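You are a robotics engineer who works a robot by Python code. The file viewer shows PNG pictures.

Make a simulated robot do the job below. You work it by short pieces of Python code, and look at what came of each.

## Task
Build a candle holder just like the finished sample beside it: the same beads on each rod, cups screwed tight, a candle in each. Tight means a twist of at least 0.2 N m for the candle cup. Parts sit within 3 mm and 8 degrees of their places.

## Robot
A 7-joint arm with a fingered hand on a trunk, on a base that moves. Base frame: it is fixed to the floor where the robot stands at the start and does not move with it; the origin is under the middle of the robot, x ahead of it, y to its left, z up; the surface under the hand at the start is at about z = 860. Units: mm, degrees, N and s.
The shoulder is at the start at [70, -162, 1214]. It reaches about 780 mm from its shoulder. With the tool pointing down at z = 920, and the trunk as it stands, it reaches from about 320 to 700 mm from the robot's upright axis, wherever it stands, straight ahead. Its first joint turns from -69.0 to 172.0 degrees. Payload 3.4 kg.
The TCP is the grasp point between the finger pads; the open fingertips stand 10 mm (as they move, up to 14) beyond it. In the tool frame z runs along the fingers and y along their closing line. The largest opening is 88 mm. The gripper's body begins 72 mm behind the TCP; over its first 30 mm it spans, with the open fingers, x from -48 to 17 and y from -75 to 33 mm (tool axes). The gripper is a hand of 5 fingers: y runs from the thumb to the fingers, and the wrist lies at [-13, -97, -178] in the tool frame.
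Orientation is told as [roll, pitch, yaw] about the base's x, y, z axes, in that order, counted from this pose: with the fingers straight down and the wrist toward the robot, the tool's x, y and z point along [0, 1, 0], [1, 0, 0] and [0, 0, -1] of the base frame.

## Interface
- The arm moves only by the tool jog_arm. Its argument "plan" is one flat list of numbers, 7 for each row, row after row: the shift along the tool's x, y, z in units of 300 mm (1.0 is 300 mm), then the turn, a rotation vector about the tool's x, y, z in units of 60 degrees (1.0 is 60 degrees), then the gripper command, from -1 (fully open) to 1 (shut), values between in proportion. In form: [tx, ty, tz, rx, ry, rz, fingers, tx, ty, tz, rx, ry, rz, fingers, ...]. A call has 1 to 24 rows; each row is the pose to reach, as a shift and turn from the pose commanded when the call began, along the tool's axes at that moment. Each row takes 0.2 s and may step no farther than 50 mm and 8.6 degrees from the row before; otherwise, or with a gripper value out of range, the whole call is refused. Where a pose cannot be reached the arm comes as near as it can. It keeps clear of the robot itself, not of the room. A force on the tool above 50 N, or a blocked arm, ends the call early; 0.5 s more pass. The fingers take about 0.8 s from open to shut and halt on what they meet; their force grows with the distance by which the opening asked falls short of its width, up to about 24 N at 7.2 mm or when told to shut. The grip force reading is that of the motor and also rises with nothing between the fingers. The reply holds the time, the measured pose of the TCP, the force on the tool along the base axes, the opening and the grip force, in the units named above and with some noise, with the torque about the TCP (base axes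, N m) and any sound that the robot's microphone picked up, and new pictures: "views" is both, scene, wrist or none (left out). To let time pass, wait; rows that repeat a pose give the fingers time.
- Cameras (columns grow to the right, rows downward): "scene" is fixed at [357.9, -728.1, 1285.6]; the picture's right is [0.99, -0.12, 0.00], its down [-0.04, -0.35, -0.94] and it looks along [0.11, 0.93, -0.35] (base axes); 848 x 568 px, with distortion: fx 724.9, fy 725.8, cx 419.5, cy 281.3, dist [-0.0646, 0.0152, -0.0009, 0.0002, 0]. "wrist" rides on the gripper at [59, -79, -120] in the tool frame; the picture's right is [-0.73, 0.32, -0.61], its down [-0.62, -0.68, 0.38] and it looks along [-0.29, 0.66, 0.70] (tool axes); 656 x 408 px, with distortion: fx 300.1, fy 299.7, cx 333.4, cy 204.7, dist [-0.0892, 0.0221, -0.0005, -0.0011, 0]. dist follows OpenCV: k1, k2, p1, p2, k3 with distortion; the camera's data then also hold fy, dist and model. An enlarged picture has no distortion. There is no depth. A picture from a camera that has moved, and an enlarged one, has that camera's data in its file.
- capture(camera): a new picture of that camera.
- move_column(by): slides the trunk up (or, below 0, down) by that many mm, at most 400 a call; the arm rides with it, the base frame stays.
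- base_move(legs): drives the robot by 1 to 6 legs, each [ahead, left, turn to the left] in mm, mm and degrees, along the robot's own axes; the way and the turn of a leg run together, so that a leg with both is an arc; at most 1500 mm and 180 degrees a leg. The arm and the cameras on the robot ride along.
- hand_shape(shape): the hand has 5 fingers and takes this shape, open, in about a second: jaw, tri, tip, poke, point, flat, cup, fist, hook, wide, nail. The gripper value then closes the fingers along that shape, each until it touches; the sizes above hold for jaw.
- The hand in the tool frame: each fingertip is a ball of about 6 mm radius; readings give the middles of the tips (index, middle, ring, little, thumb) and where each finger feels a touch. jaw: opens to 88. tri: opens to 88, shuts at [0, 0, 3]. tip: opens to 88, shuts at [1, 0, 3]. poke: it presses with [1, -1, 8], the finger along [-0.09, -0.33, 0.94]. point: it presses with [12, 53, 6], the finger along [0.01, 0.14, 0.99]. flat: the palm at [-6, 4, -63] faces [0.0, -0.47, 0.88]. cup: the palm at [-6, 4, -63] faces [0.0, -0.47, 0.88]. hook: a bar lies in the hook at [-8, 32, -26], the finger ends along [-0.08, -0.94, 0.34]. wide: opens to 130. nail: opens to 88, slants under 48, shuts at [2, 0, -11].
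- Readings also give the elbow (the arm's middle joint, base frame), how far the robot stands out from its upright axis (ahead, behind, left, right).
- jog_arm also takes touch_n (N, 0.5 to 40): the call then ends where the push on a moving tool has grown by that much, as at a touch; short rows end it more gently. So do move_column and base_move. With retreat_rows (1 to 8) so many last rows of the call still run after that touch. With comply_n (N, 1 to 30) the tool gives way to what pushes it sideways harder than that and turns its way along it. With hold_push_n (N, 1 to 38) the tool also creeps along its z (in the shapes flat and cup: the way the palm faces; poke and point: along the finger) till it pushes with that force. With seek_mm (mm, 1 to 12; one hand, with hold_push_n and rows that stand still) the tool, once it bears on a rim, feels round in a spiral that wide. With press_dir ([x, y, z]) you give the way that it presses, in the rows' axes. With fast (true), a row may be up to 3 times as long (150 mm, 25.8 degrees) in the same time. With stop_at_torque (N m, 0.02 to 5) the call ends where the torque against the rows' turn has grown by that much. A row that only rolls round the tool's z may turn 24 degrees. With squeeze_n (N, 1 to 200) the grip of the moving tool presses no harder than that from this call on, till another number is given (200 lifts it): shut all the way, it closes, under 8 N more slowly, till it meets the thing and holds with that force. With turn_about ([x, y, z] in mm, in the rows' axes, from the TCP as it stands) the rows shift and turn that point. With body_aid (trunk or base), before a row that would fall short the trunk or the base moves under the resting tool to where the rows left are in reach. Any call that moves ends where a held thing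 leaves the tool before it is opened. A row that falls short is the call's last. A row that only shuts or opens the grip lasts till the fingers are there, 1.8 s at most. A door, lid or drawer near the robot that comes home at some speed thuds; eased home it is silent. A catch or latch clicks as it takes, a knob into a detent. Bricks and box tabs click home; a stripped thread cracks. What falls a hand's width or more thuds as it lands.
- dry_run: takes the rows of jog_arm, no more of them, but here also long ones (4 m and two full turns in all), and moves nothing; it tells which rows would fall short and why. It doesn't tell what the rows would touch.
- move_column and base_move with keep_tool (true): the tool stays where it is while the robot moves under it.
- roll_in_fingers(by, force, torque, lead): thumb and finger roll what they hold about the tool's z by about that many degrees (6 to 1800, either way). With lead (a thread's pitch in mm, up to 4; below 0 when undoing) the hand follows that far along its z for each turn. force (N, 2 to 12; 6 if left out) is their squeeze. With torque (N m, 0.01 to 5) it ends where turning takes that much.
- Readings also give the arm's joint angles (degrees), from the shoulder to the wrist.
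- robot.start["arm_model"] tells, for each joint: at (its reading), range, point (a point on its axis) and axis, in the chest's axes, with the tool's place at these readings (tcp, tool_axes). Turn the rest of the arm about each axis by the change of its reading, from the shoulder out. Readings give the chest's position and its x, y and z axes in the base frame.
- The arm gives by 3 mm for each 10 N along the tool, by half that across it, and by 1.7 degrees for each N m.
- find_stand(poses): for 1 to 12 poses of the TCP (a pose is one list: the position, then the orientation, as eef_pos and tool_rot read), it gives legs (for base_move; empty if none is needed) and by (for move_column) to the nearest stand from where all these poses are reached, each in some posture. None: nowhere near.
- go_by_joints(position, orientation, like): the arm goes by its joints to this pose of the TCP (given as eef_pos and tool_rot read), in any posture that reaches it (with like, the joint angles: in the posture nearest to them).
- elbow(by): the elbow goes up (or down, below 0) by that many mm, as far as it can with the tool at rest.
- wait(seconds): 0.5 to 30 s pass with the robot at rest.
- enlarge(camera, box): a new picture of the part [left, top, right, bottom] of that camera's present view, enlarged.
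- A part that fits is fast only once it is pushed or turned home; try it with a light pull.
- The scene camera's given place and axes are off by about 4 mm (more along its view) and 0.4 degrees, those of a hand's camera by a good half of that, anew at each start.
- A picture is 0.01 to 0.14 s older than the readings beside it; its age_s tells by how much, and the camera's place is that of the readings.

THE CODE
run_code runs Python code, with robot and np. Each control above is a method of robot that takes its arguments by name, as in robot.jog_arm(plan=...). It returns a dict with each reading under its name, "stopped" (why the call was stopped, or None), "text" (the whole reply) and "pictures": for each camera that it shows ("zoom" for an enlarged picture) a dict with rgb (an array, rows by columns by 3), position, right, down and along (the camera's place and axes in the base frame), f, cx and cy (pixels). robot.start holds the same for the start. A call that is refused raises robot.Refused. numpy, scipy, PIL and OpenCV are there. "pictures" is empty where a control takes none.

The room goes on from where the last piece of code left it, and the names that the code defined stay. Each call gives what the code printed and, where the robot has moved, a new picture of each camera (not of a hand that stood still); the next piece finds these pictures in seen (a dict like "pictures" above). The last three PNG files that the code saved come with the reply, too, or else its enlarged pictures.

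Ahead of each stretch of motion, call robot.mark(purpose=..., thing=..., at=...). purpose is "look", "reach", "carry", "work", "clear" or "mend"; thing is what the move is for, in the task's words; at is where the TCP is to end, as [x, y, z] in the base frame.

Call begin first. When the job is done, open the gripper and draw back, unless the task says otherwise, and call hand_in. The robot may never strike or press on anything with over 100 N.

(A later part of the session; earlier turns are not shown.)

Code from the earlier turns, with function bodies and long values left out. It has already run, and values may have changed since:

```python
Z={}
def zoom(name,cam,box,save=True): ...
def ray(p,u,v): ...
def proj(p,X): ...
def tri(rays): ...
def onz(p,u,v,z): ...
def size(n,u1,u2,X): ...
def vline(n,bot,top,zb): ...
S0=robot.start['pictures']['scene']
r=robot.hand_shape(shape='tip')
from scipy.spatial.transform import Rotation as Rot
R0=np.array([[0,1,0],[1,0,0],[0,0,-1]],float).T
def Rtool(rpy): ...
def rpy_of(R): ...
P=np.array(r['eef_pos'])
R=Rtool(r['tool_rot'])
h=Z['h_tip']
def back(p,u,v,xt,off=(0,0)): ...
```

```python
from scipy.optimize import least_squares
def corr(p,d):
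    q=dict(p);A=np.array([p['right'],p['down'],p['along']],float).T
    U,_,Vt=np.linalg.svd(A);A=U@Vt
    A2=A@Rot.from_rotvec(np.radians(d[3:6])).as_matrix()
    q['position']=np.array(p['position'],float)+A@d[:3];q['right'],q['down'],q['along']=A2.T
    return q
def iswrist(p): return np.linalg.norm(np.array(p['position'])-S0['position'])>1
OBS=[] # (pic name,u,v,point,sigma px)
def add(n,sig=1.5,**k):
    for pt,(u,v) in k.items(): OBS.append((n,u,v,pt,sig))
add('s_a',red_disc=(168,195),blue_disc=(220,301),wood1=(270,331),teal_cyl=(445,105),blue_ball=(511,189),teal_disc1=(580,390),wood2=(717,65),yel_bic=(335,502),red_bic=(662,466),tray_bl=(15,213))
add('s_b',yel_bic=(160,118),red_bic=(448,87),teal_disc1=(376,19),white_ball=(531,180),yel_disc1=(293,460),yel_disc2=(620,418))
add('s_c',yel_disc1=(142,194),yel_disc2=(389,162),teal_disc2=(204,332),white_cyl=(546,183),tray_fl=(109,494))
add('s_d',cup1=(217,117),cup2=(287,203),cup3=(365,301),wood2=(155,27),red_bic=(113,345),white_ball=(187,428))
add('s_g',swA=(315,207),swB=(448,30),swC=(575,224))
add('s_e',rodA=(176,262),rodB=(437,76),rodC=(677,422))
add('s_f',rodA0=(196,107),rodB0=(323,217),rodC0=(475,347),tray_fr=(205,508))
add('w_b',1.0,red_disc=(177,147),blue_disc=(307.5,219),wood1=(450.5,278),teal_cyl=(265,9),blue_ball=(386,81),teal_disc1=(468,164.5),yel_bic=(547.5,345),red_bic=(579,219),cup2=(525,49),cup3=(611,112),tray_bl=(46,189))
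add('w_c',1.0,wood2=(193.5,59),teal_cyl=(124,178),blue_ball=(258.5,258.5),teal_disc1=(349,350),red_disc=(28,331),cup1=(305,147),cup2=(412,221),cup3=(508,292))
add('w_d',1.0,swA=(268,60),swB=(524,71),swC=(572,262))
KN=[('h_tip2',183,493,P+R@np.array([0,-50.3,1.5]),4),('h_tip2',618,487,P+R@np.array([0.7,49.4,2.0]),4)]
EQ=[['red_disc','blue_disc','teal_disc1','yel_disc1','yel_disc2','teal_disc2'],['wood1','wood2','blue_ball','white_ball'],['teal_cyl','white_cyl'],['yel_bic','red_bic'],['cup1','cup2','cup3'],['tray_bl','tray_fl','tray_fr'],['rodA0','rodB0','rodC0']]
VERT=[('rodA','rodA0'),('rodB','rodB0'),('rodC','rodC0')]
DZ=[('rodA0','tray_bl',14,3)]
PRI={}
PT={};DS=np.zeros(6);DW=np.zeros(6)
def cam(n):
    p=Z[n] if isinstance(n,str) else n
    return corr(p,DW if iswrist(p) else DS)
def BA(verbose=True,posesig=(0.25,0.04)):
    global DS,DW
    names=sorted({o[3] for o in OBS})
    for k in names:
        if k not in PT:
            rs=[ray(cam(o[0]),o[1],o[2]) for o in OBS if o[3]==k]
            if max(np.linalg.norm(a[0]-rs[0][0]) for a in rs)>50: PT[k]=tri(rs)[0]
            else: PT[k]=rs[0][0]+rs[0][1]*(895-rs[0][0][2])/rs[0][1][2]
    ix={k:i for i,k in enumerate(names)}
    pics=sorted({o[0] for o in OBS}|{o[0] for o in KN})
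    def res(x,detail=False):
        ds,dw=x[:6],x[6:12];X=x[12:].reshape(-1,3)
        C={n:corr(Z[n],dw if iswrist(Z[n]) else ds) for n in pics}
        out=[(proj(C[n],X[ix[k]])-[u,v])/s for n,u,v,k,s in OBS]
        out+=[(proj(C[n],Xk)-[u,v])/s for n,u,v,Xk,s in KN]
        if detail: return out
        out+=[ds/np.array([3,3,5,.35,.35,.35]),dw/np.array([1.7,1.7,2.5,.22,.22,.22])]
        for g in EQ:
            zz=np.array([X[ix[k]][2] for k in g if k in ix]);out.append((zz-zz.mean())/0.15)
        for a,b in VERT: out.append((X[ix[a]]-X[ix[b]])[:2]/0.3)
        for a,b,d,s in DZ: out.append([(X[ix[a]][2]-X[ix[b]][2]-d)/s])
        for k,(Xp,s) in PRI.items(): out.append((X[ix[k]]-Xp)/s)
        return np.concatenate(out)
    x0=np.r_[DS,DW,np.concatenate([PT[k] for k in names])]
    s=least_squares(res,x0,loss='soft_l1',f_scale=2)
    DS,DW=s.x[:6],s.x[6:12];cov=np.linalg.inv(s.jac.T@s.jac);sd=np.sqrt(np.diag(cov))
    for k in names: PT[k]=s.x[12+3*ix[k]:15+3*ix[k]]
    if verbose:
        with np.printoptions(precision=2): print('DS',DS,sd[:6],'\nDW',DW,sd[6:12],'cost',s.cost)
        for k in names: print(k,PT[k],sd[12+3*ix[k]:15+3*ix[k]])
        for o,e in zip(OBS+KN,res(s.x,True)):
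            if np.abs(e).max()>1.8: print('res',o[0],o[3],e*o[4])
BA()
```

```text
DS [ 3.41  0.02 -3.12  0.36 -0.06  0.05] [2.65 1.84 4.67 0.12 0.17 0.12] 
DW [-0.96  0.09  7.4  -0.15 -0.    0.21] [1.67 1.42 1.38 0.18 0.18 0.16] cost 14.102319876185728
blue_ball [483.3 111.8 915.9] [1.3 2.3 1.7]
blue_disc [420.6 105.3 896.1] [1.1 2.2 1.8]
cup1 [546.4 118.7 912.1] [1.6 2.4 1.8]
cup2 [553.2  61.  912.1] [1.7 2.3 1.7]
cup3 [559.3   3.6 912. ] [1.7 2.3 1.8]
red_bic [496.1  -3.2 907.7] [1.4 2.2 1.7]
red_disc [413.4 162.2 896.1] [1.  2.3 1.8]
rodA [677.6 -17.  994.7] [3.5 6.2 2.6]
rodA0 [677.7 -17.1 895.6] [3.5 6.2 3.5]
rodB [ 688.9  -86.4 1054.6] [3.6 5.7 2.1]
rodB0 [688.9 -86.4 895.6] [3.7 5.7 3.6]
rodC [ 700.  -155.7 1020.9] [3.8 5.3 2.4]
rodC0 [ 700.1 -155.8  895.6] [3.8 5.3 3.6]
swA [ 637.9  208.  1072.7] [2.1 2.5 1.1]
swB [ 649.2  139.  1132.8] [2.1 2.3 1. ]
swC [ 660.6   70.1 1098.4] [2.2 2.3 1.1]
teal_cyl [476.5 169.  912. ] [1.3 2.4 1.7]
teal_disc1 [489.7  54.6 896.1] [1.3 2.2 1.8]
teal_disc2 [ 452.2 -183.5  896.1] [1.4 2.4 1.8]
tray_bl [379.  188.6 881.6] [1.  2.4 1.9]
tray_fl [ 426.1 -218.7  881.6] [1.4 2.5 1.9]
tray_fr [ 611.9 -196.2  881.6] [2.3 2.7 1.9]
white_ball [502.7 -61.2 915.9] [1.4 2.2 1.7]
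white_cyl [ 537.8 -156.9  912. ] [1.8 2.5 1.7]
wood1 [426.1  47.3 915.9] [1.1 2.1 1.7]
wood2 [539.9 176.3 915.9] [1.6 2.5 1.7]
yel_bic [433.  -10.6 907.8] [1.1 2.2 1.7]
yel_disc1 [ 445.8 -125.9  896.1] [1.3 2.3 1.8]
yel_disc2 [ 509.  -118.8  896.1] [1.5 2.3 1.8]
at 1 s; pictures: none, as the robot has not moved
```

```python
h2=cam('h_tip2');h1=cam('h_tip')
for k,(u,v,x) in dict(th_tip=(183,493,0),th_ip=(200,415,0),th_mcp=(234,290,3),th_cmc=(275,160,5),ix_tip=(618,487,.7),ix_dip=(595,432,3),ix_pip=(563,343,6),ix_mcp=(520,185,10),
   md_pip=(528,382,-7),md_dip=(420,397,-7),md_mcp=(515,182,-7),rg_pip=(495,375,-23),rg_dip=(388,380,-22),rg_mcp=(497,185,-23),lt_pip=(460,347,-37),lt_dip=(384,357,-33),lt_mcp=(455,192,-40),lt_tip=(345,313,-31),palm_lt=(245,90,-35)).items():
    print(k,back(h2,u,v,x))
print('ring',back(h1,298,160,-13),back(h1,215,200,-13),back(h1,385,130,-13))
am=robot.start['arm_model'];Q0=np.array(am['at']);QR=np.array(am['range'])
AP=np.array(am['point']);AX=np.array(am['axis']);AX/=np.linalg.norm(AX,axis=1)[:,None]
CH=np.array(robot.start['chest position'])
def fk(q,full=False):
    Rm=np.eye(3);t=np.zeros(3);pts=[]
    for i in range(7):
        pts.append(Rm@AP[i]+t+CH)
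        Ri=Rot.from_rotvec(AX[i]*np.radians(q[i]-Q0[i])).as_matrix()
        t=t+Rm@(AP[i]-Ri@AP[i]);Rm=Rm@Ri
    out=(Rm@np.array(am['tcp'])+t+CH,Rm@np.array(am['tool_axes']).T)
    return out+(np.array(pts),) if full else out
def ik(p,Rm,q0,w=0.02):
    mid=QR.mean(1);half=(QR[:,1]-QR[:,0])/2
    def f(q):
        a,b=fk(q);return np.r_[a-p,200*Rot.from_matrix(b@Rm.T).as_rotvec(),w*10*((q-mid)/half)**3]
    s=least_squares(f,np.clip(q0,QR[:,0]+.1,QR[:,1]-.1),bounds=(QR[:,0],QR[:,1]))
    return s.x,np.linalg.norm(s.fun[:6])
def Rg(yaw,tilt,pitch=0):
    # rod-up direction in tool frame = (sin tilt,0,-cos tilt)
    return Rot.from_euler('z',yaw,degrees=True).as_matrix()@R0@Rot.from_euler('y',tilt,degrees=True).as_matrix()@Rot.from_euler('x',pitch,degrees=True).as_matrix()
print(Rg(0,25).T@[0,0,1], rpy_of(Rg(0,25)))
for name,p in (('rodC top',[700,-156,1035]),('rodB top',[689,-86,1070]),('rodC bot',[700,-156,903]),('rodA bot',[678,-17,903]),('red',[413,162,888]),('teal2',[452,-183,888])):
    for yaw in (20,0,-20,-40,-60,-80):
        q,e=ik(np.array(p),Rg(yaw,25),Q0);print(name,yaw,q,round(e,1))
```

```text
th_tip [  0.  -50.1   1. ]
th_ip [  0.  -44.9 -16.6]
th_mcp [  3.  -35.5 -43.9]
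th_cmc [  5.  -24.5 -72.1]
ix_tip [ 0.7 48.6  1.9]
ix_dip [  3.   43.9 -10.5]
ix_pip [  6.   37.5 -30.5]
ix_mcp [ 10.   29.4 -65.5]
md_pip [ -7.   29.4 -23.7]
md_dip [ -7.    5.  -20.7]
md_mcp [ -7.   28.8 -67.8]
rg_pip [-23.   22.6 -27.7]
rg_dip [-22.   -0.9 -26.9]
rg_mcp [-23.   25.3 -68.7]
lt_pip [-37.   15.9 -35.9]
lt_dip [-33.   -0.8 -33.5]
lt_mcp [-40.   16.8 -69. ]
lt_tip [-31.   -8.7 -42.8]
palm_lt [-35.  -26.2 -90.1]
ring [ -13.   -53.6 -120.4] [ -13.   -82.7 -107.4] [ -13.   -23.6 -130. ]
[ 0.4  0.  -0.9] [25.  0.  0.]
rodC top 20 [  79.3   31.   -68.2   51.2  -90.    56.3 -172. ] 34.2
rodC top 0 [  84.9   31.6  -83.4   50.8  -86.1   47.5 -156.4] 0.0
rodC top -20 [  90.5   34.2  -96.3   65.1 -107.9   45.1 -111.3] 0.0
rodC top -40 [  96.1   30.4 -106.8   69.8 -119.7   54.   -77.1] 0.0
rodC top -60 [ 101.7   21.4 -119.3   66.1 -115.4   63.1  -54.4] 0.0
rodC top -80 [ 102.5    9.8 -128.6   53.1 -102.8   71.8  -42.7] 0.0
rodB top 20 [  82.7   23.2  -65.9   47.2  -90.    61.1 -172. ] 11.5
rodB top 0 [  91.7   28.5  -91.    60.1  -90.7   47.1 -139.1] 0.0
rodB top -20 [  97.2   28.3 -101.    70.4 -109.9   49.7  -98.7] 0.0
rodB top -40 [ 103.6   22.2 -112.6   72.3 -114.9   58.2  -69. ] 0.0
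rodB top -60 [ 108.1   11.8 -124.    66.1 -106.7   66.4  -50.1] 0.0
rodB top -80 [ 107.2    0.  -132.    50.3  -93.5   75.7  -41.5] 0.0
rodC bot 20 [  70.    29.5  -78.1   49.5  -90.    39.1 -172. ] 49.6
rodC bot 0 [  68.2   23.6  -70.1   35.6  -90.    39.7 -172. ] 0.7
rodC bot -20 [  75.1   29.1  -95.    54.  -115.5   32.1 -111.1] 0.0
rodC bot -40 [  78.8   26.2 -103.3   59.4 -133.7   44.5  -71.7] 0.0
rodC bot -60 [  82.9   18.1 -113.8   55.2 -129.9   56.5  -49.7] 0.0
rodC bot -80 [  82.     6.5 -118.5   38.4 -119.1   66.4  -41.3] 0.0
rodA bot 20 [  69.8   15.   -77.2   42.7  -90.    39.9 -172. ] 15.1
rodA bot 0 [  75.1   17.4  -95.    52.1 -104.8   30.8 -129.4] 0.0
rodA bot -20 [  77.6   16.5 -101.2   60.9 -132.5   41.1  -82.4] 0.0
rodA bot -40 [  82.4    9.8 -112.    60.2 -133.8   53.5  -54.8] 0.0
rodA bot -60 [  83.6   -0.4 -118.7   49.5 -124.2   64.2  -41.1] 0.0
rodA bot -80 [  75.4  -18.3 -116.    11.5 -117.8   70.7  -46.1] 2.0
red 20 [  66.5   14.3  -98.7  106.  -152.9   55.6  -82.6] 0.0
red 0 [  83.5    2.3 -119.6  108.2 -155.1   66.5  -38.8] 0.0
red -20 [  94.   -13.3 -130.   105.2 -140.3   73.5  -10.2] 0.0
red -40 [  96.1  -23.  -131.2   97.3 -122.6   79.     2.8] 0.0
red -60 [  95.   -23.  -128.3   90.9 -110.8   81.     8.9] 22.5
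red -80 [  95.1  -23.  -127.2   85.2  -98.6   81.    17.1] 44.4
teal2 20 [  58.3   68.1  -85.3  106.9  -97.6   27.2 -158. ] 0.0
teal2 0 [  32.4   66.6  -56.9  117.  -136.3   39.6 -115.3] 0.0
teal2 -20 [  24.5   61.7  -50.   124.3 -157.6   57.9  -87.9] 0.0
teal2 -40 [  83.9   55.7 -123.1  127.5 -164.    71.1  -33.1] 4.1
teal2 -60 [  99.9   33.7 -146.3  126.5 -150.4   79.4    4.6] 0.0
teal2 -80 [ 101.9   22.1 -147.   121.  -129.5   81.    21.1] 0.1
at 1 s; pictures: none, as the robot has not moved
```

```python
def hand_pts(gap):
    d=(88-gap)/2
    C=[]
    th=[(0,-50.3+d,2,6),(0,-45+d*.7,-16.6,7.5),(3,-35.5+d*.35,-44,10),(5,-24.5,-72,13),(0,-40,-100,20)]
    ix=[(.7,49.4-d,2,6),(3,44-d*.65,-10.5,7),(6,37.5-d*.25,-30.5,7.5),(10,29,-66,8.5),(2,-30,-105,14)]
    md=[(-6.7,-3.4,-35.2,6),(-7,5,-21.5,7),(-7,29,-24,7.5),(-7,28.8,-68,8.5),(-8,-35,-108,14)]
    rg=[(-21.5,-7,-42,6),(-22,-1,-27,7),(-23,22.6,-28,7.5),(-23,25,-69,8.5),(-20,-35,-105,14)]
    lt=[(-31.3,-7,-45,6),(-33,-1,-34,6.5),(-37,16,-36,7),(-40,17,-69,8.5),(-34,-30,-92,14)]
    wr=[(-13,-50,-115,36),(-13,-97,-178,45)]
    cm=[(59,-79,-120,20),(66,-95,-137,24),(20,-80,-150,15)]
    for ch in (th,ix,md,rg,lt,wr,cm):
        ch=np.array(ch,float)
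        for a,b in zip(ch[:-1],ch[1:]):
            n=max(2,int(np.linalg.norm((b-a)[:3])/4))
            C+=list(a+(b-a)*np.linspace(0,1,n)[:,None])
    return np.array(C)
KIND={'red_disc':'disc','blue_disc':'disc','teal_disc1':'disc','teal_disc2':'disc','yel_disc1':'disc','yel_disc2':'disc','wood1':'ball','wood2':'ball','blue_ball':'ball','white_ball':'ball','teal_cyl':'cyl','white_cyl':'cyl','red_cyl':'cyl','yel_bic':'bic','red_bic':'bic','cup1':'cup','cup2':'cup','cup3':'cup','can1':'can','can2':'can','can3':'can'}
DIM={'disc':(44,14.5),'ball':(35.5,34.3),'cyl':(30,30.4),'bic':(40,26.2),'cup':(31,30.5),'can':(21,66)}
EXTRA={'red_cyl':np.array([584.,-137,912]),'can1':np.array([566.,-53,948]),'can2':np.array([573.,-110,948]),'can3':np.array([580.,-167,948])}
def pos(k): return PT[k] if k in PT else EXTRA[k]
LOC={k:'tray' for k in KIND}
STACK={'A':[],'B':[],'C':[]}
def ztray(): return PT['tray_bl'][2]
def zbase(): return PT['rodA0'][2]
def world(skip=(),loc=None,stack=None):
    loc=loc or LOC;stack=stack or STACK
    W=[]
    for k,kd in KIND.items():
        if loc[k]=='tray' and k not in skip:
            p=pos(k);W.append((k,p[0],p[1],DIM[kd][0]/2,800,p[2]+(4 if kd=='can' else 0)))
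        if kd=='can':
            p=pos(k);W.append((k+'ring',p[0],p[1],18,800,ztray()+14))
    for rd,st in stack.items():
        p=PT['rod'+rd];z=zbase()
        if 'rod'+rd not in skip: W.append(('rod'+rd,p[0],p[1],3,800,p[2]))
        for k in st:
            kd=KIND[k];hh=DIM[kd][1]
            if kd=='can': z-=17;hh+=4
            if k not in skip: W.append((k,p[0],p[1],DIM[kd][0]/2,z,z+hh))
            z+=hh
    for s in 'ABC':
        p=PT['sw'+s];W.append(('sample'+s,p[0],p[1],22,800,p[2]-75));W.append(('sample'+s,p[0],p[1],16,800,p[2]-50));W.append(('sample'+s,p[0],p[1],11,800,p[2]))
    return W
def clear(p,Rm,gap,W,extra=None):
    H=hand_pts(gap);X=H[:,:3]@Rm.T+p;rr=H[:,3]
    if extra is not None: X=np.vstack([X,extra[:,:3]]);rr=np.r_[rr,extra[:,3]]
    A=np.array([w[1:] for w in W],float)
    dr=np.hypot(X[:,None,0]-A[:,0],X[:,None,1]-A[:,1])-A[:,2]
    dz=np.maximum(X[:,None,2]-A[:,4],A[:,3]-X[:,None,2])
    d=np.where((dr>0)|(dz>0),np.hypot(np.maximum(dr,0),np.maximum(dz,0)),np.maximum(dr,dz))-rr[:,None]
    i,j=np.unravel_index(d.argmin(),d.shape);return round(d[i,j],1),W[j][0]
W=world()
for rd in 'ABC':
    p=PT['rod'+rd].copy()
    for tilt in (20,25,30,35):
        out=[]
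        for yaw in (-10,-20,-30,-40,-50,-60,-70):
            c=min(clear(np.r_[p[:2],z],Rg(yaw,tilt),g,W) for z in np.arange(zbase()+8,p[2],15) for g in (30,58))
            out.append(f'{yaw}:{c[0]}{c[1]}')
        print(rd,tilt,*out)
```

```text
A 20 -10:-3.4rodB -20:4.8rodA -30:4.8rodA -40:4.4sampleC -50:-8.3sampleC -60:-23.4sampleC -70:-32.0sampleC
A 25 -10:-5.3rodB -20:3.2rodB -30:6.2rodA -40:6.2rodA -50:2.9sampleC -60:-11.4sampleC -70:-25.3sampleC
A 30 -10:-5.0rodB -20:0.1rodB -30:7.5rodA -40:7.5rodA -50:7.5rodA -60:1.1sampleC -70:-14.2sampleC
A 35 -10:-4.8rodB -20:-1.7rodB -30:6.9rodB -40:5.3can1 -50:8.2can1 -60:8.7rodA -70:-1.8sampleC
B 20 -10:-3.7rodC -20:4.8rodB -30:4.8rodB -40:4.8rodB -50:4.8rodB -60:4.8rodB -70:4.8rodB
B 25 -10:-5.5rodC -20:3.0rodC -30:6.2rodB -40:6.2rodB -50:6.2rodB -60:6.2rodB -70:6.2rodB
B 30 -10:-5.2rodC -20:-0.1rodC -30:7.5rodB -40:7.5rodB -50:7.5rodB -60:7.5rodB -70:7.5rodB
B 35 -10:-4.9rodC -20:-1.9rodC -30:6.7rodC -40:6.4can2 -50:6.2can2 -60:8.7rodB -70:8.7rodB
C 20 -10:4.8rodC -20:4.8rodC -30:4.8rodC -40:4.8rodC -50:4.8rodC -60:-5.8rodB -70:-12.8rodB
C 25 -10:6.2rodC -20:6.2rodC -30:6.2rodC -40:6.2rodC -50:6.2rodC -60:3.0rodB -70:-8.4rodB
C 30 -10:7.5rodC -20:7.5rodC -30:7.5rodC -40:7.5rodC -50:7.5rodC -60:7.5rodC -70:1.4rodB
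C 35 -10:8.7rodC -20:8.7rodC -30:8.7rodC -40:8.7rodC -50:6.7can3 -60:8.5can3 -70:8.7rodC
at 1 s; pictures: none, as the robot has not moved
```

```python
TILT=27
SEQ=[('teal_disc1','A'),('red_disc','B'),('yel_disc2','C'),('wood2','A'),('white_ball','B'),('blue_ball','C'),('teal_cyl','B'),('white_cyl','C'),('red_cyl','A'),('yel_disc1','A'),('yel_bic','B'),('red_bic','C'),('teal_disc2','C'),('wood1','B'),('blue_disc','B')]
def simseq(SEQ):
    loc=dict(LOC);st={k:list(v) for k,v in STACK.items()}
    for k,rd in SEQ:
        if loc[k]!='tray': continue
        d,hh=DIM[KIND[k]];p=pos(k)-[0,0,hh/2]
        W=world([k],loc,st)
        print(k,'pick',*[f'{yaw}:%s%s'%min(clear(p,Rg(yaw,TILT),g,W) for g in (d,d+14)) for yaw in (15,0,-15,-25,-35,-45,-55)])
        zs=zbase()+sum(DIM[KIND[j]][1] for j in st[rd])+hh/2+2
        loc[k]=rd;W=world(['rod'+rd]+st[rd],loc,st);pr=PT['rod'+rd]
        print('    place',rd,*[f'{yaw}:%s%s'%min(clear(np.r_[pr[:2],z],Rg(yaw,TILT),g,W) for z in np.linspace(zs,pr[2]+20,6) for g in (d,d+12)) for yaw in (-25,-30,-35,-40,-45,-50)])
        st[rd].append(k)
simseq(SEQ)
```

```text
teal_disc1 pick 15:-10.1red_bic 0:-10.6red_bic -15:-10.6red_bic -25:-10.6red_bic -35:-8.6red_bic -45:-5.0red_bic -55:-3.0red_bic
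    place A -25:4.4rodB -30:8.1rodB -35:12.6rodB -40:14.5rodB -45:13.4sampleC -50:7.5sampleC
red_disc pick 15:0.8blue_disc 0:0.3blue_disc -15:-0.2blue_disc -25:-0.2blue_disc -35:-0.2blue_disc -45:-0.2blue_disc -55:1.4blue_disc
    place B -25:4.1rodC -30:7.9rodC -35:12.4rodC -40:14.3rodC -45:16.8rodC -50:15.7teal_disc1
yel_disc2 pick 15:-14.9white_cyl 0:-14.6white_cyl -15:-8.7white_cyl -25:-8.7white_cyl -35:-7.5white_cyl -45:-8.9white_cyl -55:-8.0white_cyl
    place C -25:29.4red_disc -30:26.4can3 -35:23.6red_disc -40:20.8red_disc -45:18.1red_disc -50:15.7red_disc
wood2 pick 15:-4.5cup1 0:-5.0cup1 -15:-5.0cup1 -25:-5.0cup1 -35:-4.0cup1 -45:0.0cup1 -55:2.6cup1
    place A -25:4.4rodB -30:8.1rodB -35:12.6rodB -40:14.5rodB -45:17.0rodB -50:12.4sampleC
white_ball pick 15:10.6can1ring 0:9.9can1ring -15:12.8can1ring -25:16.4can1ring -35:17.5red_bic -45:12.3red_bic -55:7.7red_bic
    place B -25:4.1rodC -30:7.9rodC -35:12.4rodC -40:14.3rodC -45:16.8rodC -50:19.9rodC
blue_ball pick 15:4.5blue_disc 0:4.5blue_disc -15:7.5blue_disc -25:10.8blue_disc -35:14.6blue_disc -45:9.2wood1 -55:6.0wood1
    place C -25:33.9red_disc -30:31.6red_disc -35:29.2white_ball -40:26.8white_ball -45:24.6white_ball -50:20.2rodB
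teal_cyl pick 15:18.5cup1 0:26.1cup1 -15:24.1blue_disc -25:20.0blue_disc -35:17.7blue_disc -45:14.8blue_disc -55:12.6blue_disc
    place B -25:4.1rodC -30:7.9rodC -35:12.4rodC -40:14.3rodC -45:16.8rodC -50:19.9rodC
white_cyl pick 15:-9.6can3 0:-7.6can3 -15:-6.3can3ring -25:-6.3can3ring -35:-4.6can3ring -45:-0.7can3ring -55:3.7can3ring
    place C -25:37.5teal_cyl -30:35.2teal_cyl -35:33.0teal_cyl -40:30.9teal_cyl -45:28.9teal_cyl -50:27.1teal_cyl
red_cyl pick 15:-8.0can3 0:-14.0can3 -15:-15.2can3 -25:-13.7can3 -35:-11.3can3 -45:-10.4can3 -55:-13.8can3
    place A -25:3.4teal_cyl -30:7.1teal_cyl -35:8.5teal_cyl -40:10.4teal_cyl -45:12.8teal_cyl -50:13.6sampleC
yel_disc1 pick 15:1.2teal_disc2 0:0.6teal_disc2 -15:-0.2teal_disc2 -25:-0.2teal_disc2 -35:-0.2teal_disc2 -45:-0.2teal_disc2 -55:2.3teal_disc2
    place A -25:4.4rodB -30:8.1rodB -35:12.6rodB -40:14.5rodB -45:17.0rodB -50:19.1sampleC
yel_bic pick 15:3.6red_bic 0:4.7red_bic -15:8.6red_bic -25:12.6red_bic -35:17.5red_bic -45:13.5wood1 -55:8.4wood1
    place B -25:10.2rodC -30:12.3rodC -35:15.1rodC -40:18.4rodC -45:19.2yel_disc1 -50:16.9yel_disc1
red_bic pick 15:7.5cup3 0:9.0cup3 -15:12.8cup3 -25:16.8cup3 -35:21.6cup3 -45:27.0cup3 -55:26.6wood1
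    place C -25:31.6yel_bic -30:28.9yel_bic -35:26.2yel_bic -40:23.6yel_bic -45:21.1yel_bic -50:18.9yel_bic
teal_disc2 pick 15:69.8can3ring 0:70.5can3ring -15:73.2can3ring -25:76.5can3ring -35:80.8can3ring -45:85.9can3ring -55:91.5can3ring
    place C -25:32.2yel_bic -30:29.3yel_bic -35:26.4yel_bic -40:23.7yel_bic -45:21.2yel_bic -50:18.8yel_bic
wood1 pick 15:29.6blue_disc 0:32.1blue_disc -15:25.9blue_disc -25:21.4blue_disc -35:16.0blue_disc -45:10.8blue_disc -55:6.1blue_disc
    place B -25:13.1teal_disc2 -30:13.4teal_disc2 -35:13.8teal_disc2 -40:14.6teal_disc2 -45:15.7teal_disc2 -50:17.3teal_disc2
blue_disc pick 15:69.1cup1 0:70.3cup1 -15:73.0cup1 -25:76.1cup1 -35:80.3cup1 -45:85.4cup1 -55:90.9cup1
    place B -25:36.8teal_disc2 -30:36.8teal_disc2 -35:36.4teal_disc2 -40:34.3teal_disc2 -45:32.4teal_disc2 -50:30.7teal_disc2
at 1 s; pictures: none, as the robot has not moved
```

```python
G=np.array([0.4,-0.4,2.5])
GH={'disc':7.5,'ball':17.5,'cyl':22,'bic':13.1,'cup':21,'can':50}   # pinch height above the part's underside
SEQ=[('teal_disc2','A'),('yel_disc1','C'),('red_disc','B'),('wood1','A'),('white_ball','B'),('blue_ball','C'),('teal_cyl','B'),('white_cyl','C'),('red_cyl','A'),('yel_disc2','A'),('yel_bic','B'),('red_bic','C'),('teal_disc1','C'),('wood2','B'),('blue_disc','B')]
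def simseq(SEQ,tilt):
    loc=dict(LOC);st={k:list(v) for k,v in STACK.items()}
    for k,rd in SEQ:
        if loc[k]!='tray': continue
        d,hh=DIM[KIND[k]];p=pos(k)+[0,0,GH[KIND[k]]-hh]
        W=world([k],loc,st)
        print(k,'pick',*[f'{yaw}:%s%s'%min(clear(p-Rg(yaw,tilt)@G,Rg(yaw,tilt),g,W) for g in (d,d+14)) for yaw in (15,0,-15,-25,-35,-45,-55)])
        zs=zbase()+sum(DIM[KIND[j]][1] for j in st[rd])+GH[KIND[k]]+2
        loc[k]=rd;W=world(['rod'+rd]+st[rd],loc,st);pr=PT['rod'+rd]
        print('    place',rd,*[f'{yaw}:%s%s'%min(clear(np.r_[pr[:2],z]-Rg(yaw,tilt)@G,Rg(yaw,tilt),g,W) for z in np.linspace(zs,pr[2]+20,6) for g in (d,d+12)) for yaw in (-25,-30,-35,-40,-45)])
        st[rd].append(k)
simseq(SEQ,22)
p=pos('red_cyl')+[0,0,-6];W=world(['red_cyl','white_cyl'])
for tilt in (-30,-15,0,15,30,45):
    print(tilt,*[f'{yaw}:%s%s'%min(clear(p-Rg(yaw,tilt)@G,Rg(yaw,tilt),g,W) for g in (30,40)) for yaw in (60,45,30,15,0,-15,-30,-45)])
```

```text
teal_disc2 pick 15:32.3yel_disc1 0:34.0yel_disc1 -15:27.0yel_disc1 -25:22.1yel_disc1 -35:16.2yel_disc1 -45:10.2yel_disc1 -55:4.6yel_disc1
    place A -25:5.6rodB -30:8.5rodB -35:12.2rodB -40:11.5sampleC -45:5.0sampleC
yel_disc1 pick 15:0.9yel_disc2 0:1.2yel_disc2 -15:5.6yel_disc2 -25:10.4yel_disc2 -35:15.9yel_disc2 -45:21.9yel_disc2 -55:27.8yel_disc2
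    place C -25:36.1can3 -30:33.7can3 -35:28.4rodB -40:22.4rodB -45:16.3rodB
red_disc pick 15:5.6blue_disc 0:5.3blue_disc -15:5.0blue_disc -25:5.0blue_disc -35:5.0blue_disc -45:5.0blue_disc -55:1.6blue_disc
    place B -25:5.4rodC -30:8.3rodC -35:9.6yel_disc1 -40:10.5yel_disc1 -45:11.8yel_disc1
wood1 pick 15:5.4yel_bic 0:4.8yel_bic -15:3.4yel_bic -25:3.4yel_bic -35:3.4yel_bic -45:3.8yel_bic -55:5.5yel_bic
    place A -25:5.6rodB -30:8.5rodB -35:12.2rodB -40:15.7rodB -45:10.0sampleC
white_ball pick 15:10.3can1ring 0:10.2can1ring -15:13.8can1ring -25:15.0yel_disc2 -35:15.0yel_disc2 -45:11.6yel_disc2 -55:7.1yel_disc2
    place B -25:5.4rodC -30:8.3rodC -35:12.0rodC -40:15.5rodC -45:17.2rodC
blue_ball pick 15:5.7blue_disc 0:5.1blue_disc -15:8.1blue_disc -25:11.5blue_disc -35:15.0teal_disc1 -45:11.2teal_disc1 -55:6.6teal_disc1
    place C -25:35.7white_ball -30:33.2white_ball -35:29.6rodB -40:23.7rodB -45:17.8rodB
teal_cyl pick 15:9.0wood2 0:10.0wood2 -15:14.4wood2 -25:18.6wood2 -35:23.0wood2 -45:25.9blue_disc -55:24.4blue_disc
    place B -25:6.3rodC -30:9.0rodC -35:12.6rodC -40:16.5rodC -45:18.5rodC
white_cyl pick 15:-9.4can3 0:-7.8can3 -15:-4.3can3 -25:-0.8can3 -35:1.9yel_disc2 -45:1.8yel_disc2 -55:1.8yel_disc2
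    place C -25:39.0teal_cyl -30:36.7teal_cyl -35:34.5teal_cyl -40:32.3teal_cyl -45:30.3teal_cyl
red_cyl pick 15:-6.7can3 0:-13.6can3 -15:-15.1can3 -25:-13.6can3 -35:-11.5can3 -45:-10.0can3 -55:-13.4can3
    place A -25:5.6rodB -30:8.5rodB -35:12.2rodB -40:14.6teal_cyl -45:10.9sampleC
yel_disc2 pick 15:5.6can2ring 0:6.4can2ring -15:11.1can2ring -25:16.0can2ring -35:21.6can2ring -45:27.6can2ring -55:30.6can3ring
    place A -25:5.6rodB -30:8.5rodB -35:12.2rodB -40:15.7rodB -45:17.2sampleC
yel_bic pick 15:3.3red_bic 0:4.4red_bic -15:9.2red_bic -25:13.5red_bic -35:18.7red_bic -45:24.2red_bic -55:29.9red_bic
    place B -25:12.3rodC -30:14.6rodC -35:16.5rodC -40:19.2rodC -45:20.7yel_disc2
red_bic pick 15:7.4cup3 0:8.7cup3 -15:13.4cup3 -25:17.7cup3 -35:16.5teal_disc1 -45:10.9teal_disc1 -55:5.7teal_disc1
    place C -25:33.1yel_bic -30:30.4yel_bic -35:27.7yel_bic -40:25.1yel_bic -45:22.6yel_bic
teal_disc1 pick 15:6.4cup2 0:7.8cup2 -15:12.2cup2 -25:16.8cup2 -35:22.3cup2 -45:22.4blue_disc -55:23.3blue_disc
    place C -25:34.1yel_bic -30:31.3yel_bic -35:28.5yel_bic -40:25.8yel_bic -45:23.3yel_bic
wood2 pick 15:1.9cup1 0:1.7cup1 -15:1.0cup1 -25:-0.5cup1 -35:-0.3cup1 -45:2.1cup1 -55:4.9cup1
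    place B -25:18.2teal_disc1 -30:18.3teal_disc1 -35:18.6teal_disc1 -40:19.2teal_disc1 -45:20.1teal_disc1
blue_disc pick 15:69.0cup1 0:70.0cup1 -15:73.3cup1 -25:76.8cup1 -35:81.3cup1 -45:86.5cup1 -55:92.2cup1
    place B -25:41.1teal_disc1 -30:38.9teal_disc1 -35:36.8teal_disc1 -40:34.9teal_disc1 -45:33.1teal_disc1
-30 60:-6.0can2 45:0.7can2 30:1.1can2 15:-0.4can2 0:-7.3can2 -15:-12.8can2 -30:-17.5can2 -45:-17.1can2
-15 60:-5.7can2 45:1.5can2 30:-0.6can3 15:-4.8can3 0:-8.6can3 -15:-9.1can2 -30:-14.4can2 -45:-18.7can2
0 60:-6.9can3 45:-0.0can3 30:-4.5can3 15:-7.7can3 0:-12.2can3 -15:-12.3can3 -30:-12.7can3 -45:-16.3can3
15 60:-15.7can3 45:-10.4can3 30:-4.7can3 15:-9.6can3 0:-15.7can3 -15:-16.2can3 -30:-15.8can3 -45:-11.6can3
30 60:-17.8can3 45:-19.0can3 30:-13.4can3 15:-7.4can3 0:-12.1can3 -15:-12.9can3 -30:-10.9can3 -45:-12.7can3
45 60:-15.7can3 45:-17.3can3 30:-13.3can3 15:-7.1can3 0:-14.5can3 -15:-12.5can3 -30:-12.0can3 -45:-16.2can3
at 1 s; pictures: none, as the robot has not moved
```

```python
from scipy.spatial.transform import Slerp
ST={'r':r,'gap':88.}
CMD=[np.array(r['eef_pos'],float),Rtool(r['tool_rot'])]
def meas(r=None):
    r=r or ST['r'];return np.array(r['eef_pos'],float),Rtool(r['tool_rot'])
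def g_of(gap): return float(np.clip(1-gap/44,-1,1))
def rows_of(poses,base):
    out=[]
    for p,Rm,gap in poses:
        out+=list(base[1].T@(np.array(p)-base[0])/300)+list(Rot.from_matrix(base[1].T@Rm).as_rotvec(degrees=True)/60)+[g_of(gap)]
    return [float(x) for x in out]
def brief(r):
    print('t',r['time'],'pos',r['eef_pos'],'rot',r['tool_rot'],'F',r['wrist_force'],'T',r['ft_torque'],'gap',r['finger_gap'],'grip',r['grip_force'],'STOP' if r['stopped'] else '',r['stopped'] or '')
    known=('time','eef_pos','tool_rot','wrist_force','ft_torque','finger_gap','grip_force','shape','fingertips','joint angles','elbow','trunk travel','robot x','stands out','chest')
    for l in r['text'].split('\n'):
        if not l.startswith(known): print('  |',l)
    print('  tips',r['fingertips'][0],r['fingertips'][4],'q',r['joint angles'])
def jog(poses,base=None,**kw):
    base=base or CMD
    r=robot.jog_arm(plan=rows_of(poses,base),**kw);ST['r']=r;ST['gap']=poses[-1][2]
    if r['stopped'] or 'hold_push_n' in kw or 'comply_n' in kw: CMD[:]=meas(r)
    else:
        # the commanded pose moved by the same relative step
        dp=base[1].T@(np.array(poses[-1][0])-base[0]);dR=base[1].T@poses[-1][1]
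        CMD[:]=[CMD[0]+CMD[1]@dp,CMD[1]@dR]
    brief(r);print('  meas-cmd',meas(r)[0]-CMD[0],np.round(Rot.from_matrix(meas(r)[1]@CMD[1].T).as_rotvec(degrees=True),2))
    return r
def smooth(way,vmax=40,amax=14,rmax=7.5,v0=0,v1=0,cut=2):
    """way: [(p,R,gap)], first = present pose. Rounded corners, speed ramps, one pose per row."""
    rv=[Rot.from_matrix(w[1]@way[0][1].T).as_rotvec(degrees=True) for w in way]
    V=np.array([np.r_[w[0],v,w[2]] for w,v in zip(way,rv)])
    for _ in range(cut+1 if len(V)>2 else 0):
        N=[V[0]]
        for i in range(len(V)-1):
            if i>0: N.append(.75*V[i]+.25*V[i+1])
            if i<len(V)-2: N.append(.25*V[i]+.75*V[i+1])
        V=np.array(N+[V[-1]])
    d=np.diff(V,axis=0);s=np.r_[0,np.cumsum(np.maximum(np.maximum(np.linalg.norm(d[:,:3],axis=1),np.linalg.norm(d[:,3:6],axis=1)*vmax/rmax),1e-6))]
    L=s[-1];n=1
    while True:
        i=np.arange(n);st=np.minimum(np.minimum(v0+amax*(i+.6),v1+amax*(n-i-.4)),vmax)
        if st.sum()>=L: break
        n+=1
    ss=np.cumsum(st)*L/st.sum()
    X=np.array([np.interp(ss,s,V[:,j]) for j in range(7)]).T
    return [(x[:3],Rot.from_rotvec(x[3:6],degrees=True).as_matrix()@way[0][1],x[6]) for x in X]
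def here(): return (CMD[0].copy(),CMD[1].copy(),ST['gap'])
def check(poses,W,held=None,start=None):
    ps=[start or here()]+list(poses);best=(999,'',0)
    for i,(a,b) in enumerate(zip(ps[:-1],ps[1:])):
        for t in (.33,.66,1):
            p=a[0]+(b[0]-a[0])*t;Rm=Slerp([0,1],Rot.from_matrix([a[1],b[1]]))(t).as_matrix();ex=None;gap=a[2]+(b[2]-a[2])*t
            if held:
                d,hh=DIM[KIND[held]];gap=d;c=p+Rm@G;gh=GH[KIND[held]]
                ex=np.array([np.r_[c+[rr*np.cos(an),rr*np.sin(an),dz],0] for an in np.arange(0,6.28,.4) for rr in (d/2,d/4) for dz in (-gh,0)]+[np.r_[c-[0,0,gh],0]])
            c=clear(p,Rm,gap,W,ex)
            if c[0]<best[0]: best=c+(i,)
    return best
TILT=22
def gpose(pt,yaw,tilt=None,gap=0):
    Rm=Rg(yaw,TILT if tilt is None else tilt);return (np.array(pt,float)-Rm@G,Rm,gap)
def pinch_pt(k): return pos(k)+[0,0,GH[KIND[k]]-DIM[KIND[k]][1]]
k='teal_disc2';pre=gpose(pinch_pt(k)+[0,0,40],-22,gap=60)
full=smooth([here(),gpose(pinch_pt(k)+[-10,20,170],-22,gap=60),pre])
for p in full: print(p[0],rpy_of(p[1]),round(p[2]))
print(check(full,world()))
print(robot.dry_run(plan=rows_of(full,CMD))['text'])
```

```text
[ 310.6  125.4 1136. ] [ 0.6 -0.1 -0.4] 87
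[ 319.4  105.9 1131. ] [ 2.1 -0.3 -1.9] 85
[ 333.7   74.3 1122.9] [ 4.4 -0.7 -4.2] 83
[ 349.5   39.6 1113.9] [ 6.9 -0.9 -6.8] 79
[ 365.2    4.9 1104.9] [ 9.5 -1.  -9.4] 76
[ 380.8  -29.7 1094.9] [ 12.   -1.1 -11.9] 73
[ 396.4  -64.  1084.2] [ 14.6  -1.  -14.5] 70
[ 411.7  -97.7 1071.4] [ 17.   -0.8 -17. ] 66
[ 426.3 -129.9 1054.8] [ 19.3  -0.5 -19.2] 64
[ 438.9 -157.3 1030.2] [ 21.1  -0.2 -21.1] 61
[ 446.4 -173.4  995.7] [ 21.9  -0.  -21.9] 60
[ 449.7 -180.3  961. ] [ 22.   0. -22.] 60
[ 451.4 -183.6  939.4] [ 22.   0. -22.] 60
[ 452.  -184.9  931.3] [ 22.   0. -22.] 60
(np.float64(30.1), 'teal_disc2', 13)
would fall short: row 7, 8, 9 (row 7: joint 4 at its end (1 is at the shoulder); short by 39.0 mm and 4.0 degrees; another posture of the arm reaches the last pose; with body_aid the robot looks for a place from which the rows are in reach)
fingertips at the last pose, as now bent (base frame): [[497.0, -202.0, 930.0], [441.0, -202.0, 962.0], [431.0, -215.0, 963.0], [427.0, -225.0, 964.0], [405.0, -166.0, 931.0]]
at 1 s; pictures: scene, wrist
```

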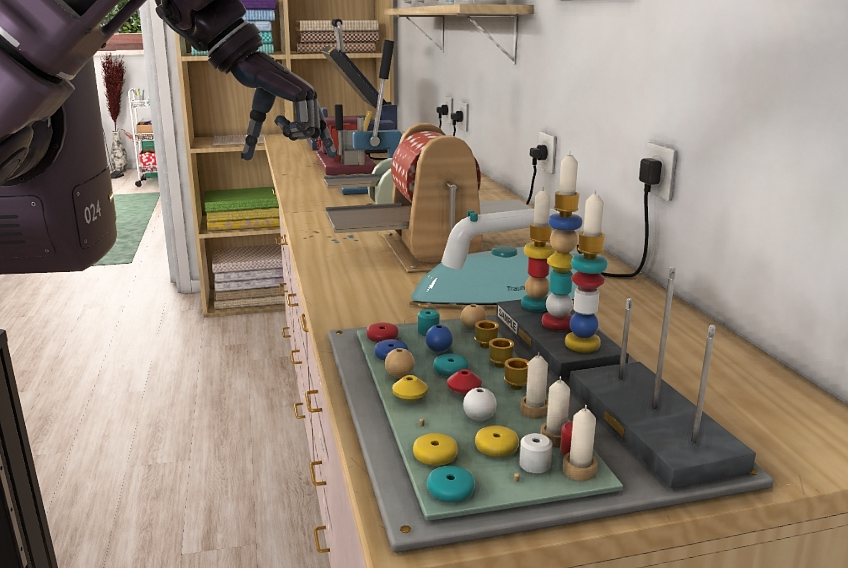

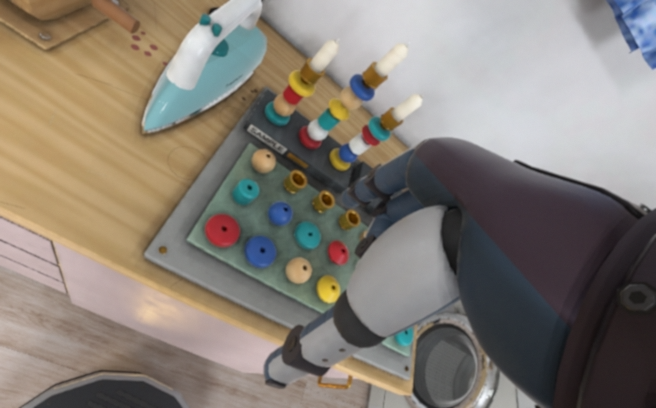

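```python
def dry(poses):
    t=robot.dry_run(plan=rows_of(poses,CMD))['text'].split('\n')[0];return t
for mids in ([[450,-20,1070]],[[470,20,1080],[480,-150,1010]],[[480,40,1090],[490,-140,1020]]):
    way=[here()]+[gpose(m,-22*(i+1)/len(mids)*.9,22*(i+1)/len(mids)*.9,gap=66) for i,m in enumerate(mids)]+[gpose(pinch_pt(k)+[0,0,75],-22,gap=60),pre]
    full=smooth(way);print(len(full),check(full,world()),dry(full))
    q=Q0
    for p in full[1::2]:
        q,e=ik(p[0],p[1],q);print('  ',p[0],q,round(e,1))
```

```text
14 (np.float64(30.1), 'teal_disc2', 13) every row is in reach
   [ 326.4  112.  1129.1] [ 145.6   -3.9 -107.7  125.2  -85.6   63.9  -51. ] 0.0
   [ 373.6   60.6 1107. ] [ 139.5    6.2 -116.7  131.7 -100.4   62.6  -41.6] 0.0
   [ 417.9    3.9 1080.8] [ 131.3   19.2 -124.2  134.9 -115.9   63.8  -37.2] 0.0
   [ 445.2  -58.7 1046.7] [ 119.7   36.1 -125.2  136.3 -129.9   67.4  -42. ] 0.0
   [ 451.3 -123.1 1006. ] [ 100.9   55.4 -114.7  136.5 -141.    69.6  -56.9] 0.0
   [ 452.  -179.2  959.5] [  70.7   68.2  -90.4  132.7 -148.6   64.7  -72.4] 0.0
   [ 452.  -184.9  931.3] [  57.8   67.8  -81.5  129.9 -153.2   62.8  -74.6] 0.0
15 (np.float64(30.1), 'teal_disc2', 14) every row is in reach
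   [ 330.5  116.5 1130. ] [ 145.2   -4.5 -107.9  123.2  -84.7   64.   -54.4] 0.0
   [ 387.5   75.9 1110.2] [ 138.1    4.1 -116.2  124.9  -96.4   62.3  -53.2] 0.0
   [ 440.7   26.8 1087.2] [ 130.    15.2 -121.7  124.6 -108.1   62.   -54.3] 0.0
   [ 471.2  -36.6 1059.6] [ 121.    30.2 -122.8  126.5 -120.3   63.8  -56.6] 0.0
   [ 476.4 -106.3 1029.6] [ 109.    48.5 -117.3  130.  -131.4   66.3  -62.9] 0.0
   [ 465.8 -168.3  988.9] [  85.9   65.1 -100.3  131.7 -141.5   65.4  -71.9] 0.0
   [ 452.  -184.9  939.3] [  61.    68.3  -83.6  130.7 -151.8   63.1  -74.2] 0.0
15 (np.float64(30.1), 'teal_disc2', 14) every row is in reach
   [ 333.3  118.6 1131.1] [ 145.    -4.6 -108.   122.4  -84.6   64.   -55. ] 0.0
   [ 397.2   82.7 1113.7] [ 137.4    3.6 -116.1  122.   -95.6   62.3  -55.2] 0.0
   [ 455.5   34.8 1092.1] [ 129.    14.4 -121.   120.5 -106.8   61.7  -56.8] 0.0
   [ 483.3  -32.8 1064.5] [ 120.5   29.7 -121.9  123.7 -119.1   63.2  -58. ] 0.0
   [ 485.6 -105.3 1033.9] [ 109.    48.  -116.6  128.  -130.3   65.6  -63.6] 0.0
   [ 468.1 -166.4  989.9] [  86.5   64.5 -100.8  131.3 -141.4   65.3  -71.4] 0.0
   [ 452.  -184.9  939.6] [  61.1   68.3  -83.7  130.7 -151.8   63.1  -74.2] 0.0
at 1 s; pictures: scene, wrist
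```

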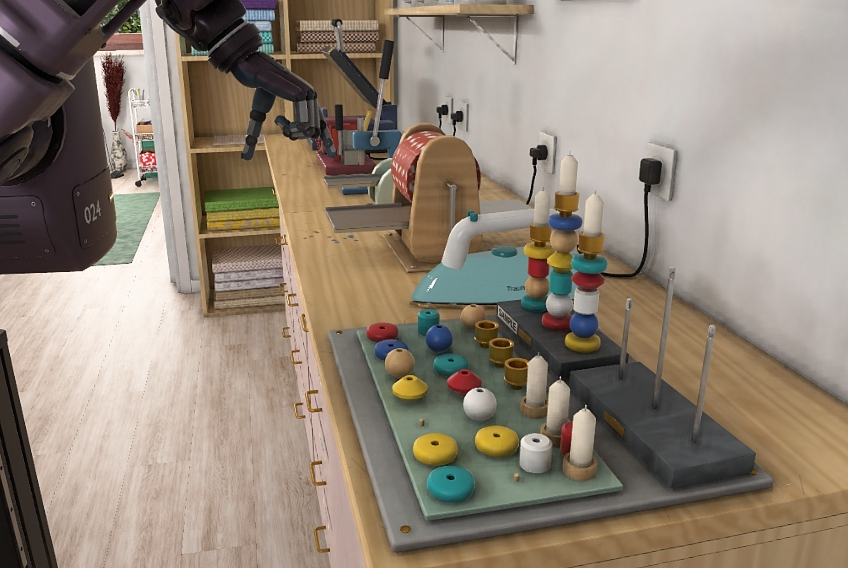

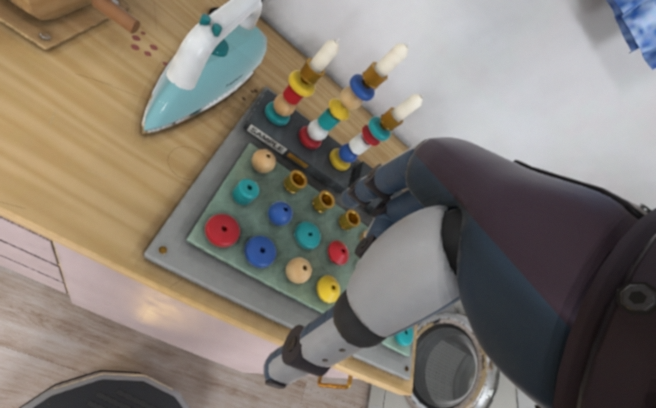

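```python
robot.mark(purpose='reach',thing='teal disc bead',at=[float(x) for x in pinch_pt(k)])
leg=smooth([here(),gpose([465,20,1080],-9,10,gap=70),gpose([475,-110,1025],-18,19,gap=62)])
print(check(leg,world()),dry(leg))
r=jog(leg)
zoom('w1','wrist',[0,0,656,408])
```

```text
(np.float64(84.9), 'can2', 11) every row is in reach
t 3.9 pos [473.8, -110.7, 1026.2] rot [18.7, 0.0, -17.7] F [0.0, -0.4, -0.2] T [-0.01, 0.02, 0.0] gap 62.7 grip 0.0  
  | joints allow a turn about the tool's z of: [290.0, -60.0]
  tips [-0.7, 37.0, 3.2] [0.1, -38.0, 3.4] q [114.8, 47.8, -125.3, 131.2, -133.1, 61.7, -57.6]
  meas-cmd [-1.2  0.6 -1. ] [-0.3  0.1  0.3]
w1 (412, 656, 3) 272.9 331.7 205.9
at 4 s; pictures: scene, wrist, w1.png
```

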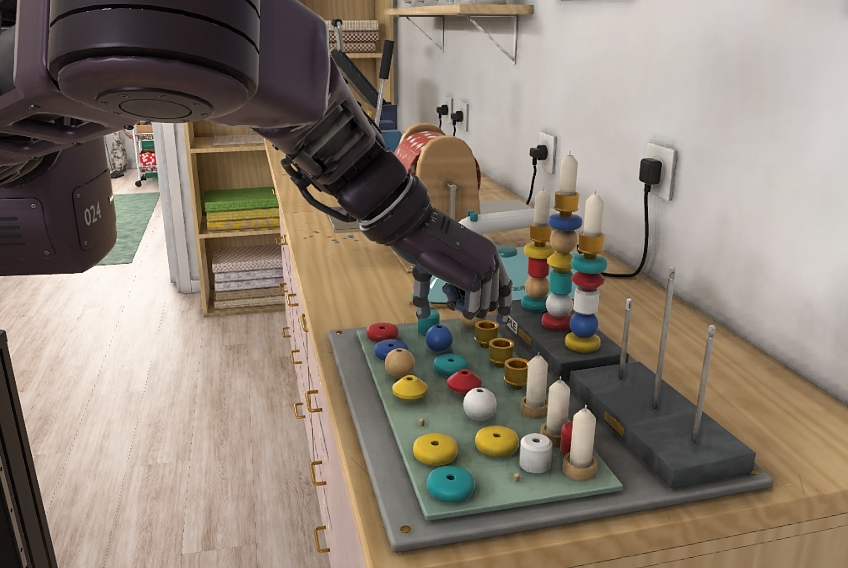

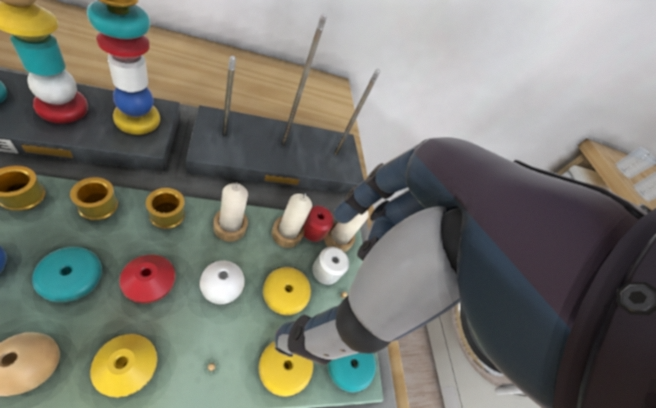

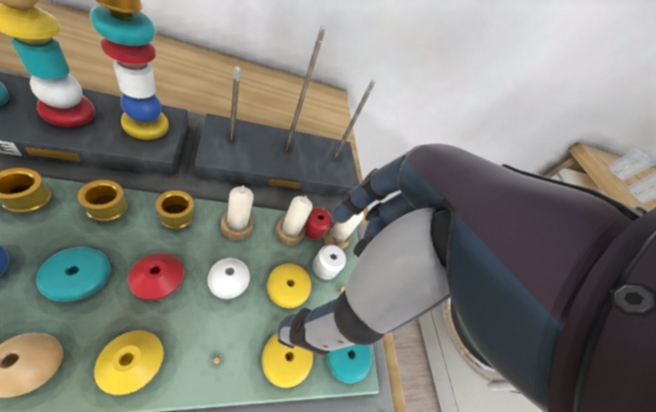

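```python
zoom('w1a','wrist',[210,5,400,165]);zoom('w1b','wrist',[195,175,375,320]);zoom('w1c','wrist',[190,300,400,408])
```

```text
w1a (412, 656, 3) 725.3 400.2 507.7
w1b (412, 656, 3) 826.9 466.0 83.3
w1c (412, 656, 3) 889.1 448.9 -256.5
at 4 s; pictures: w1a.png, w1b.png, w1c.png
```

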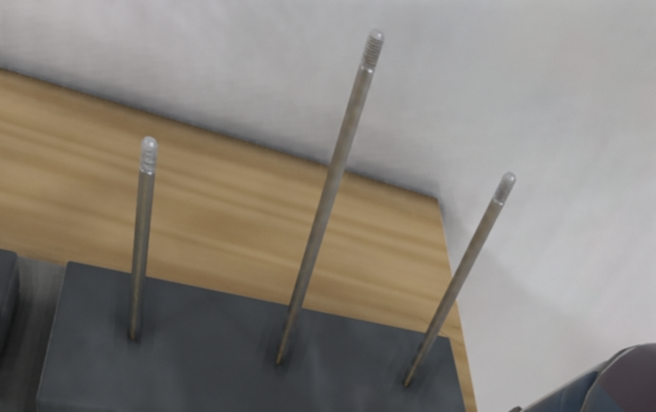

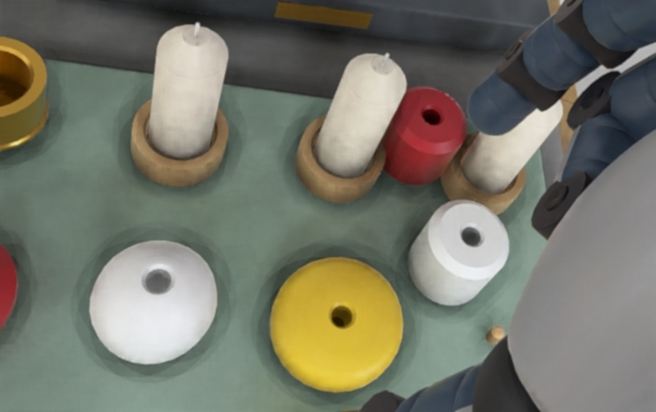

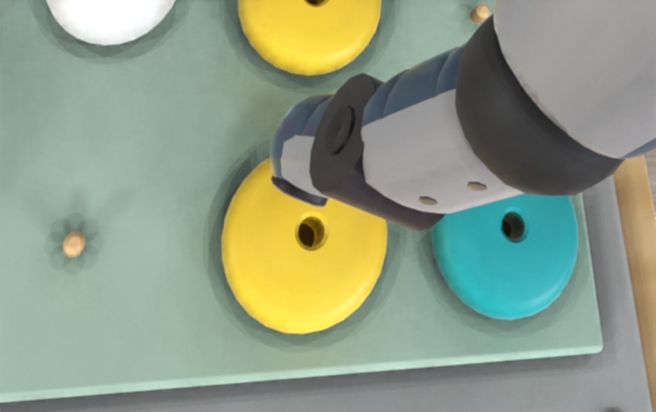

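```python
zoom('w1d','wrist',[0,160,200,310]);zoom('w1e','wrist',[0,300,180,408]);zoom('h1','scene',[395,245,535,340])
P1,R1=meas();print([proj(cam('h1'),P1+R1@np.array(t)) for t in r['fingertips']])
```

```text
w1d (412, 656, 3) 753.9 920.6 121.5
w1e (412, 656, 3) 952.1 1157.5 -305.1
h1 (572, 848, 3) 4362.5 149.5 218.2
[array([652. , 445.2]), array([385.6, 240.5]), array([352.2, 259.9]), array([329.2, 264.4]), array([177.1, 407.6])]
at 4 s; pictures: w1d.png, w1e.png, h1.png
```

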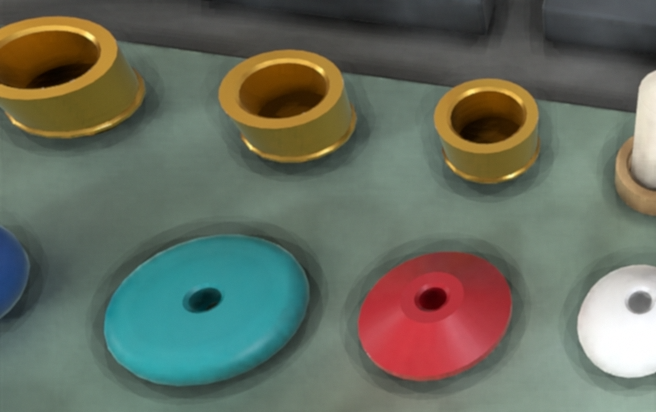

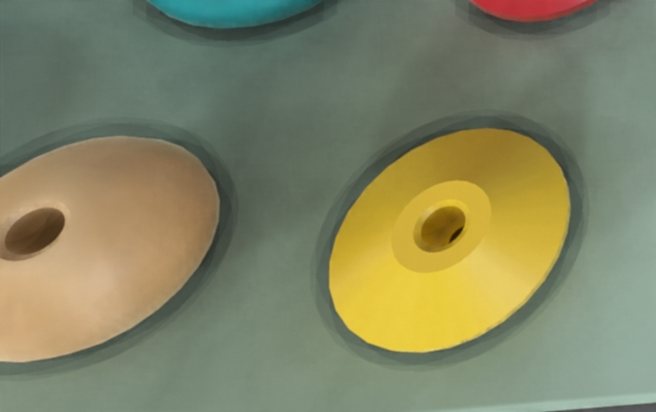

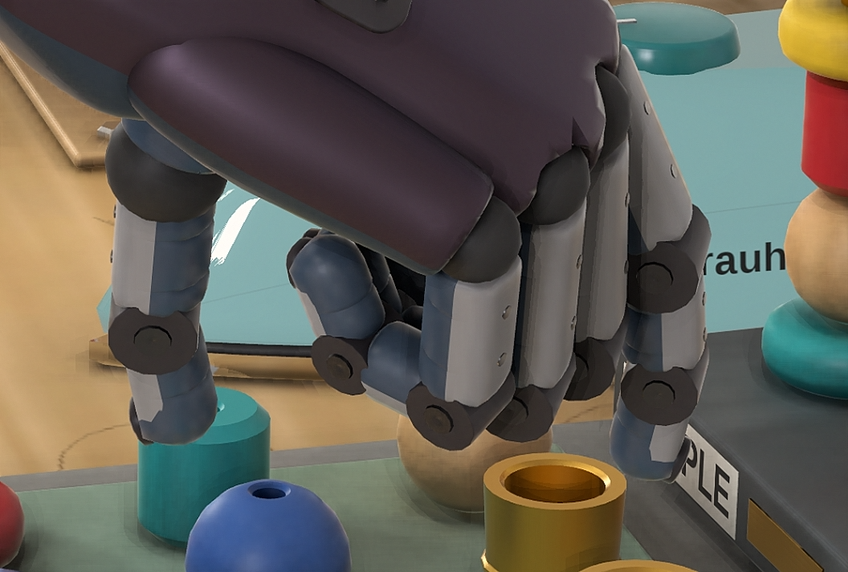

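```python
zoom('w1f','wrist',[222,8,332,76]);zoom('w1g','wrist',[300,40,410,108]);zoom('w1h','wrist',[215,105,355,170])
```

```text
w1f (412, 656, 3) 1639.0 649.5 1126.3
w1g (412, 656, 3) 1704.0 200.2 966.5
w1h (412, 656, 3) 1378.4 555.7 519.9
at 4 s; pictures: w1f.png, w1g.png, w1h.png
```

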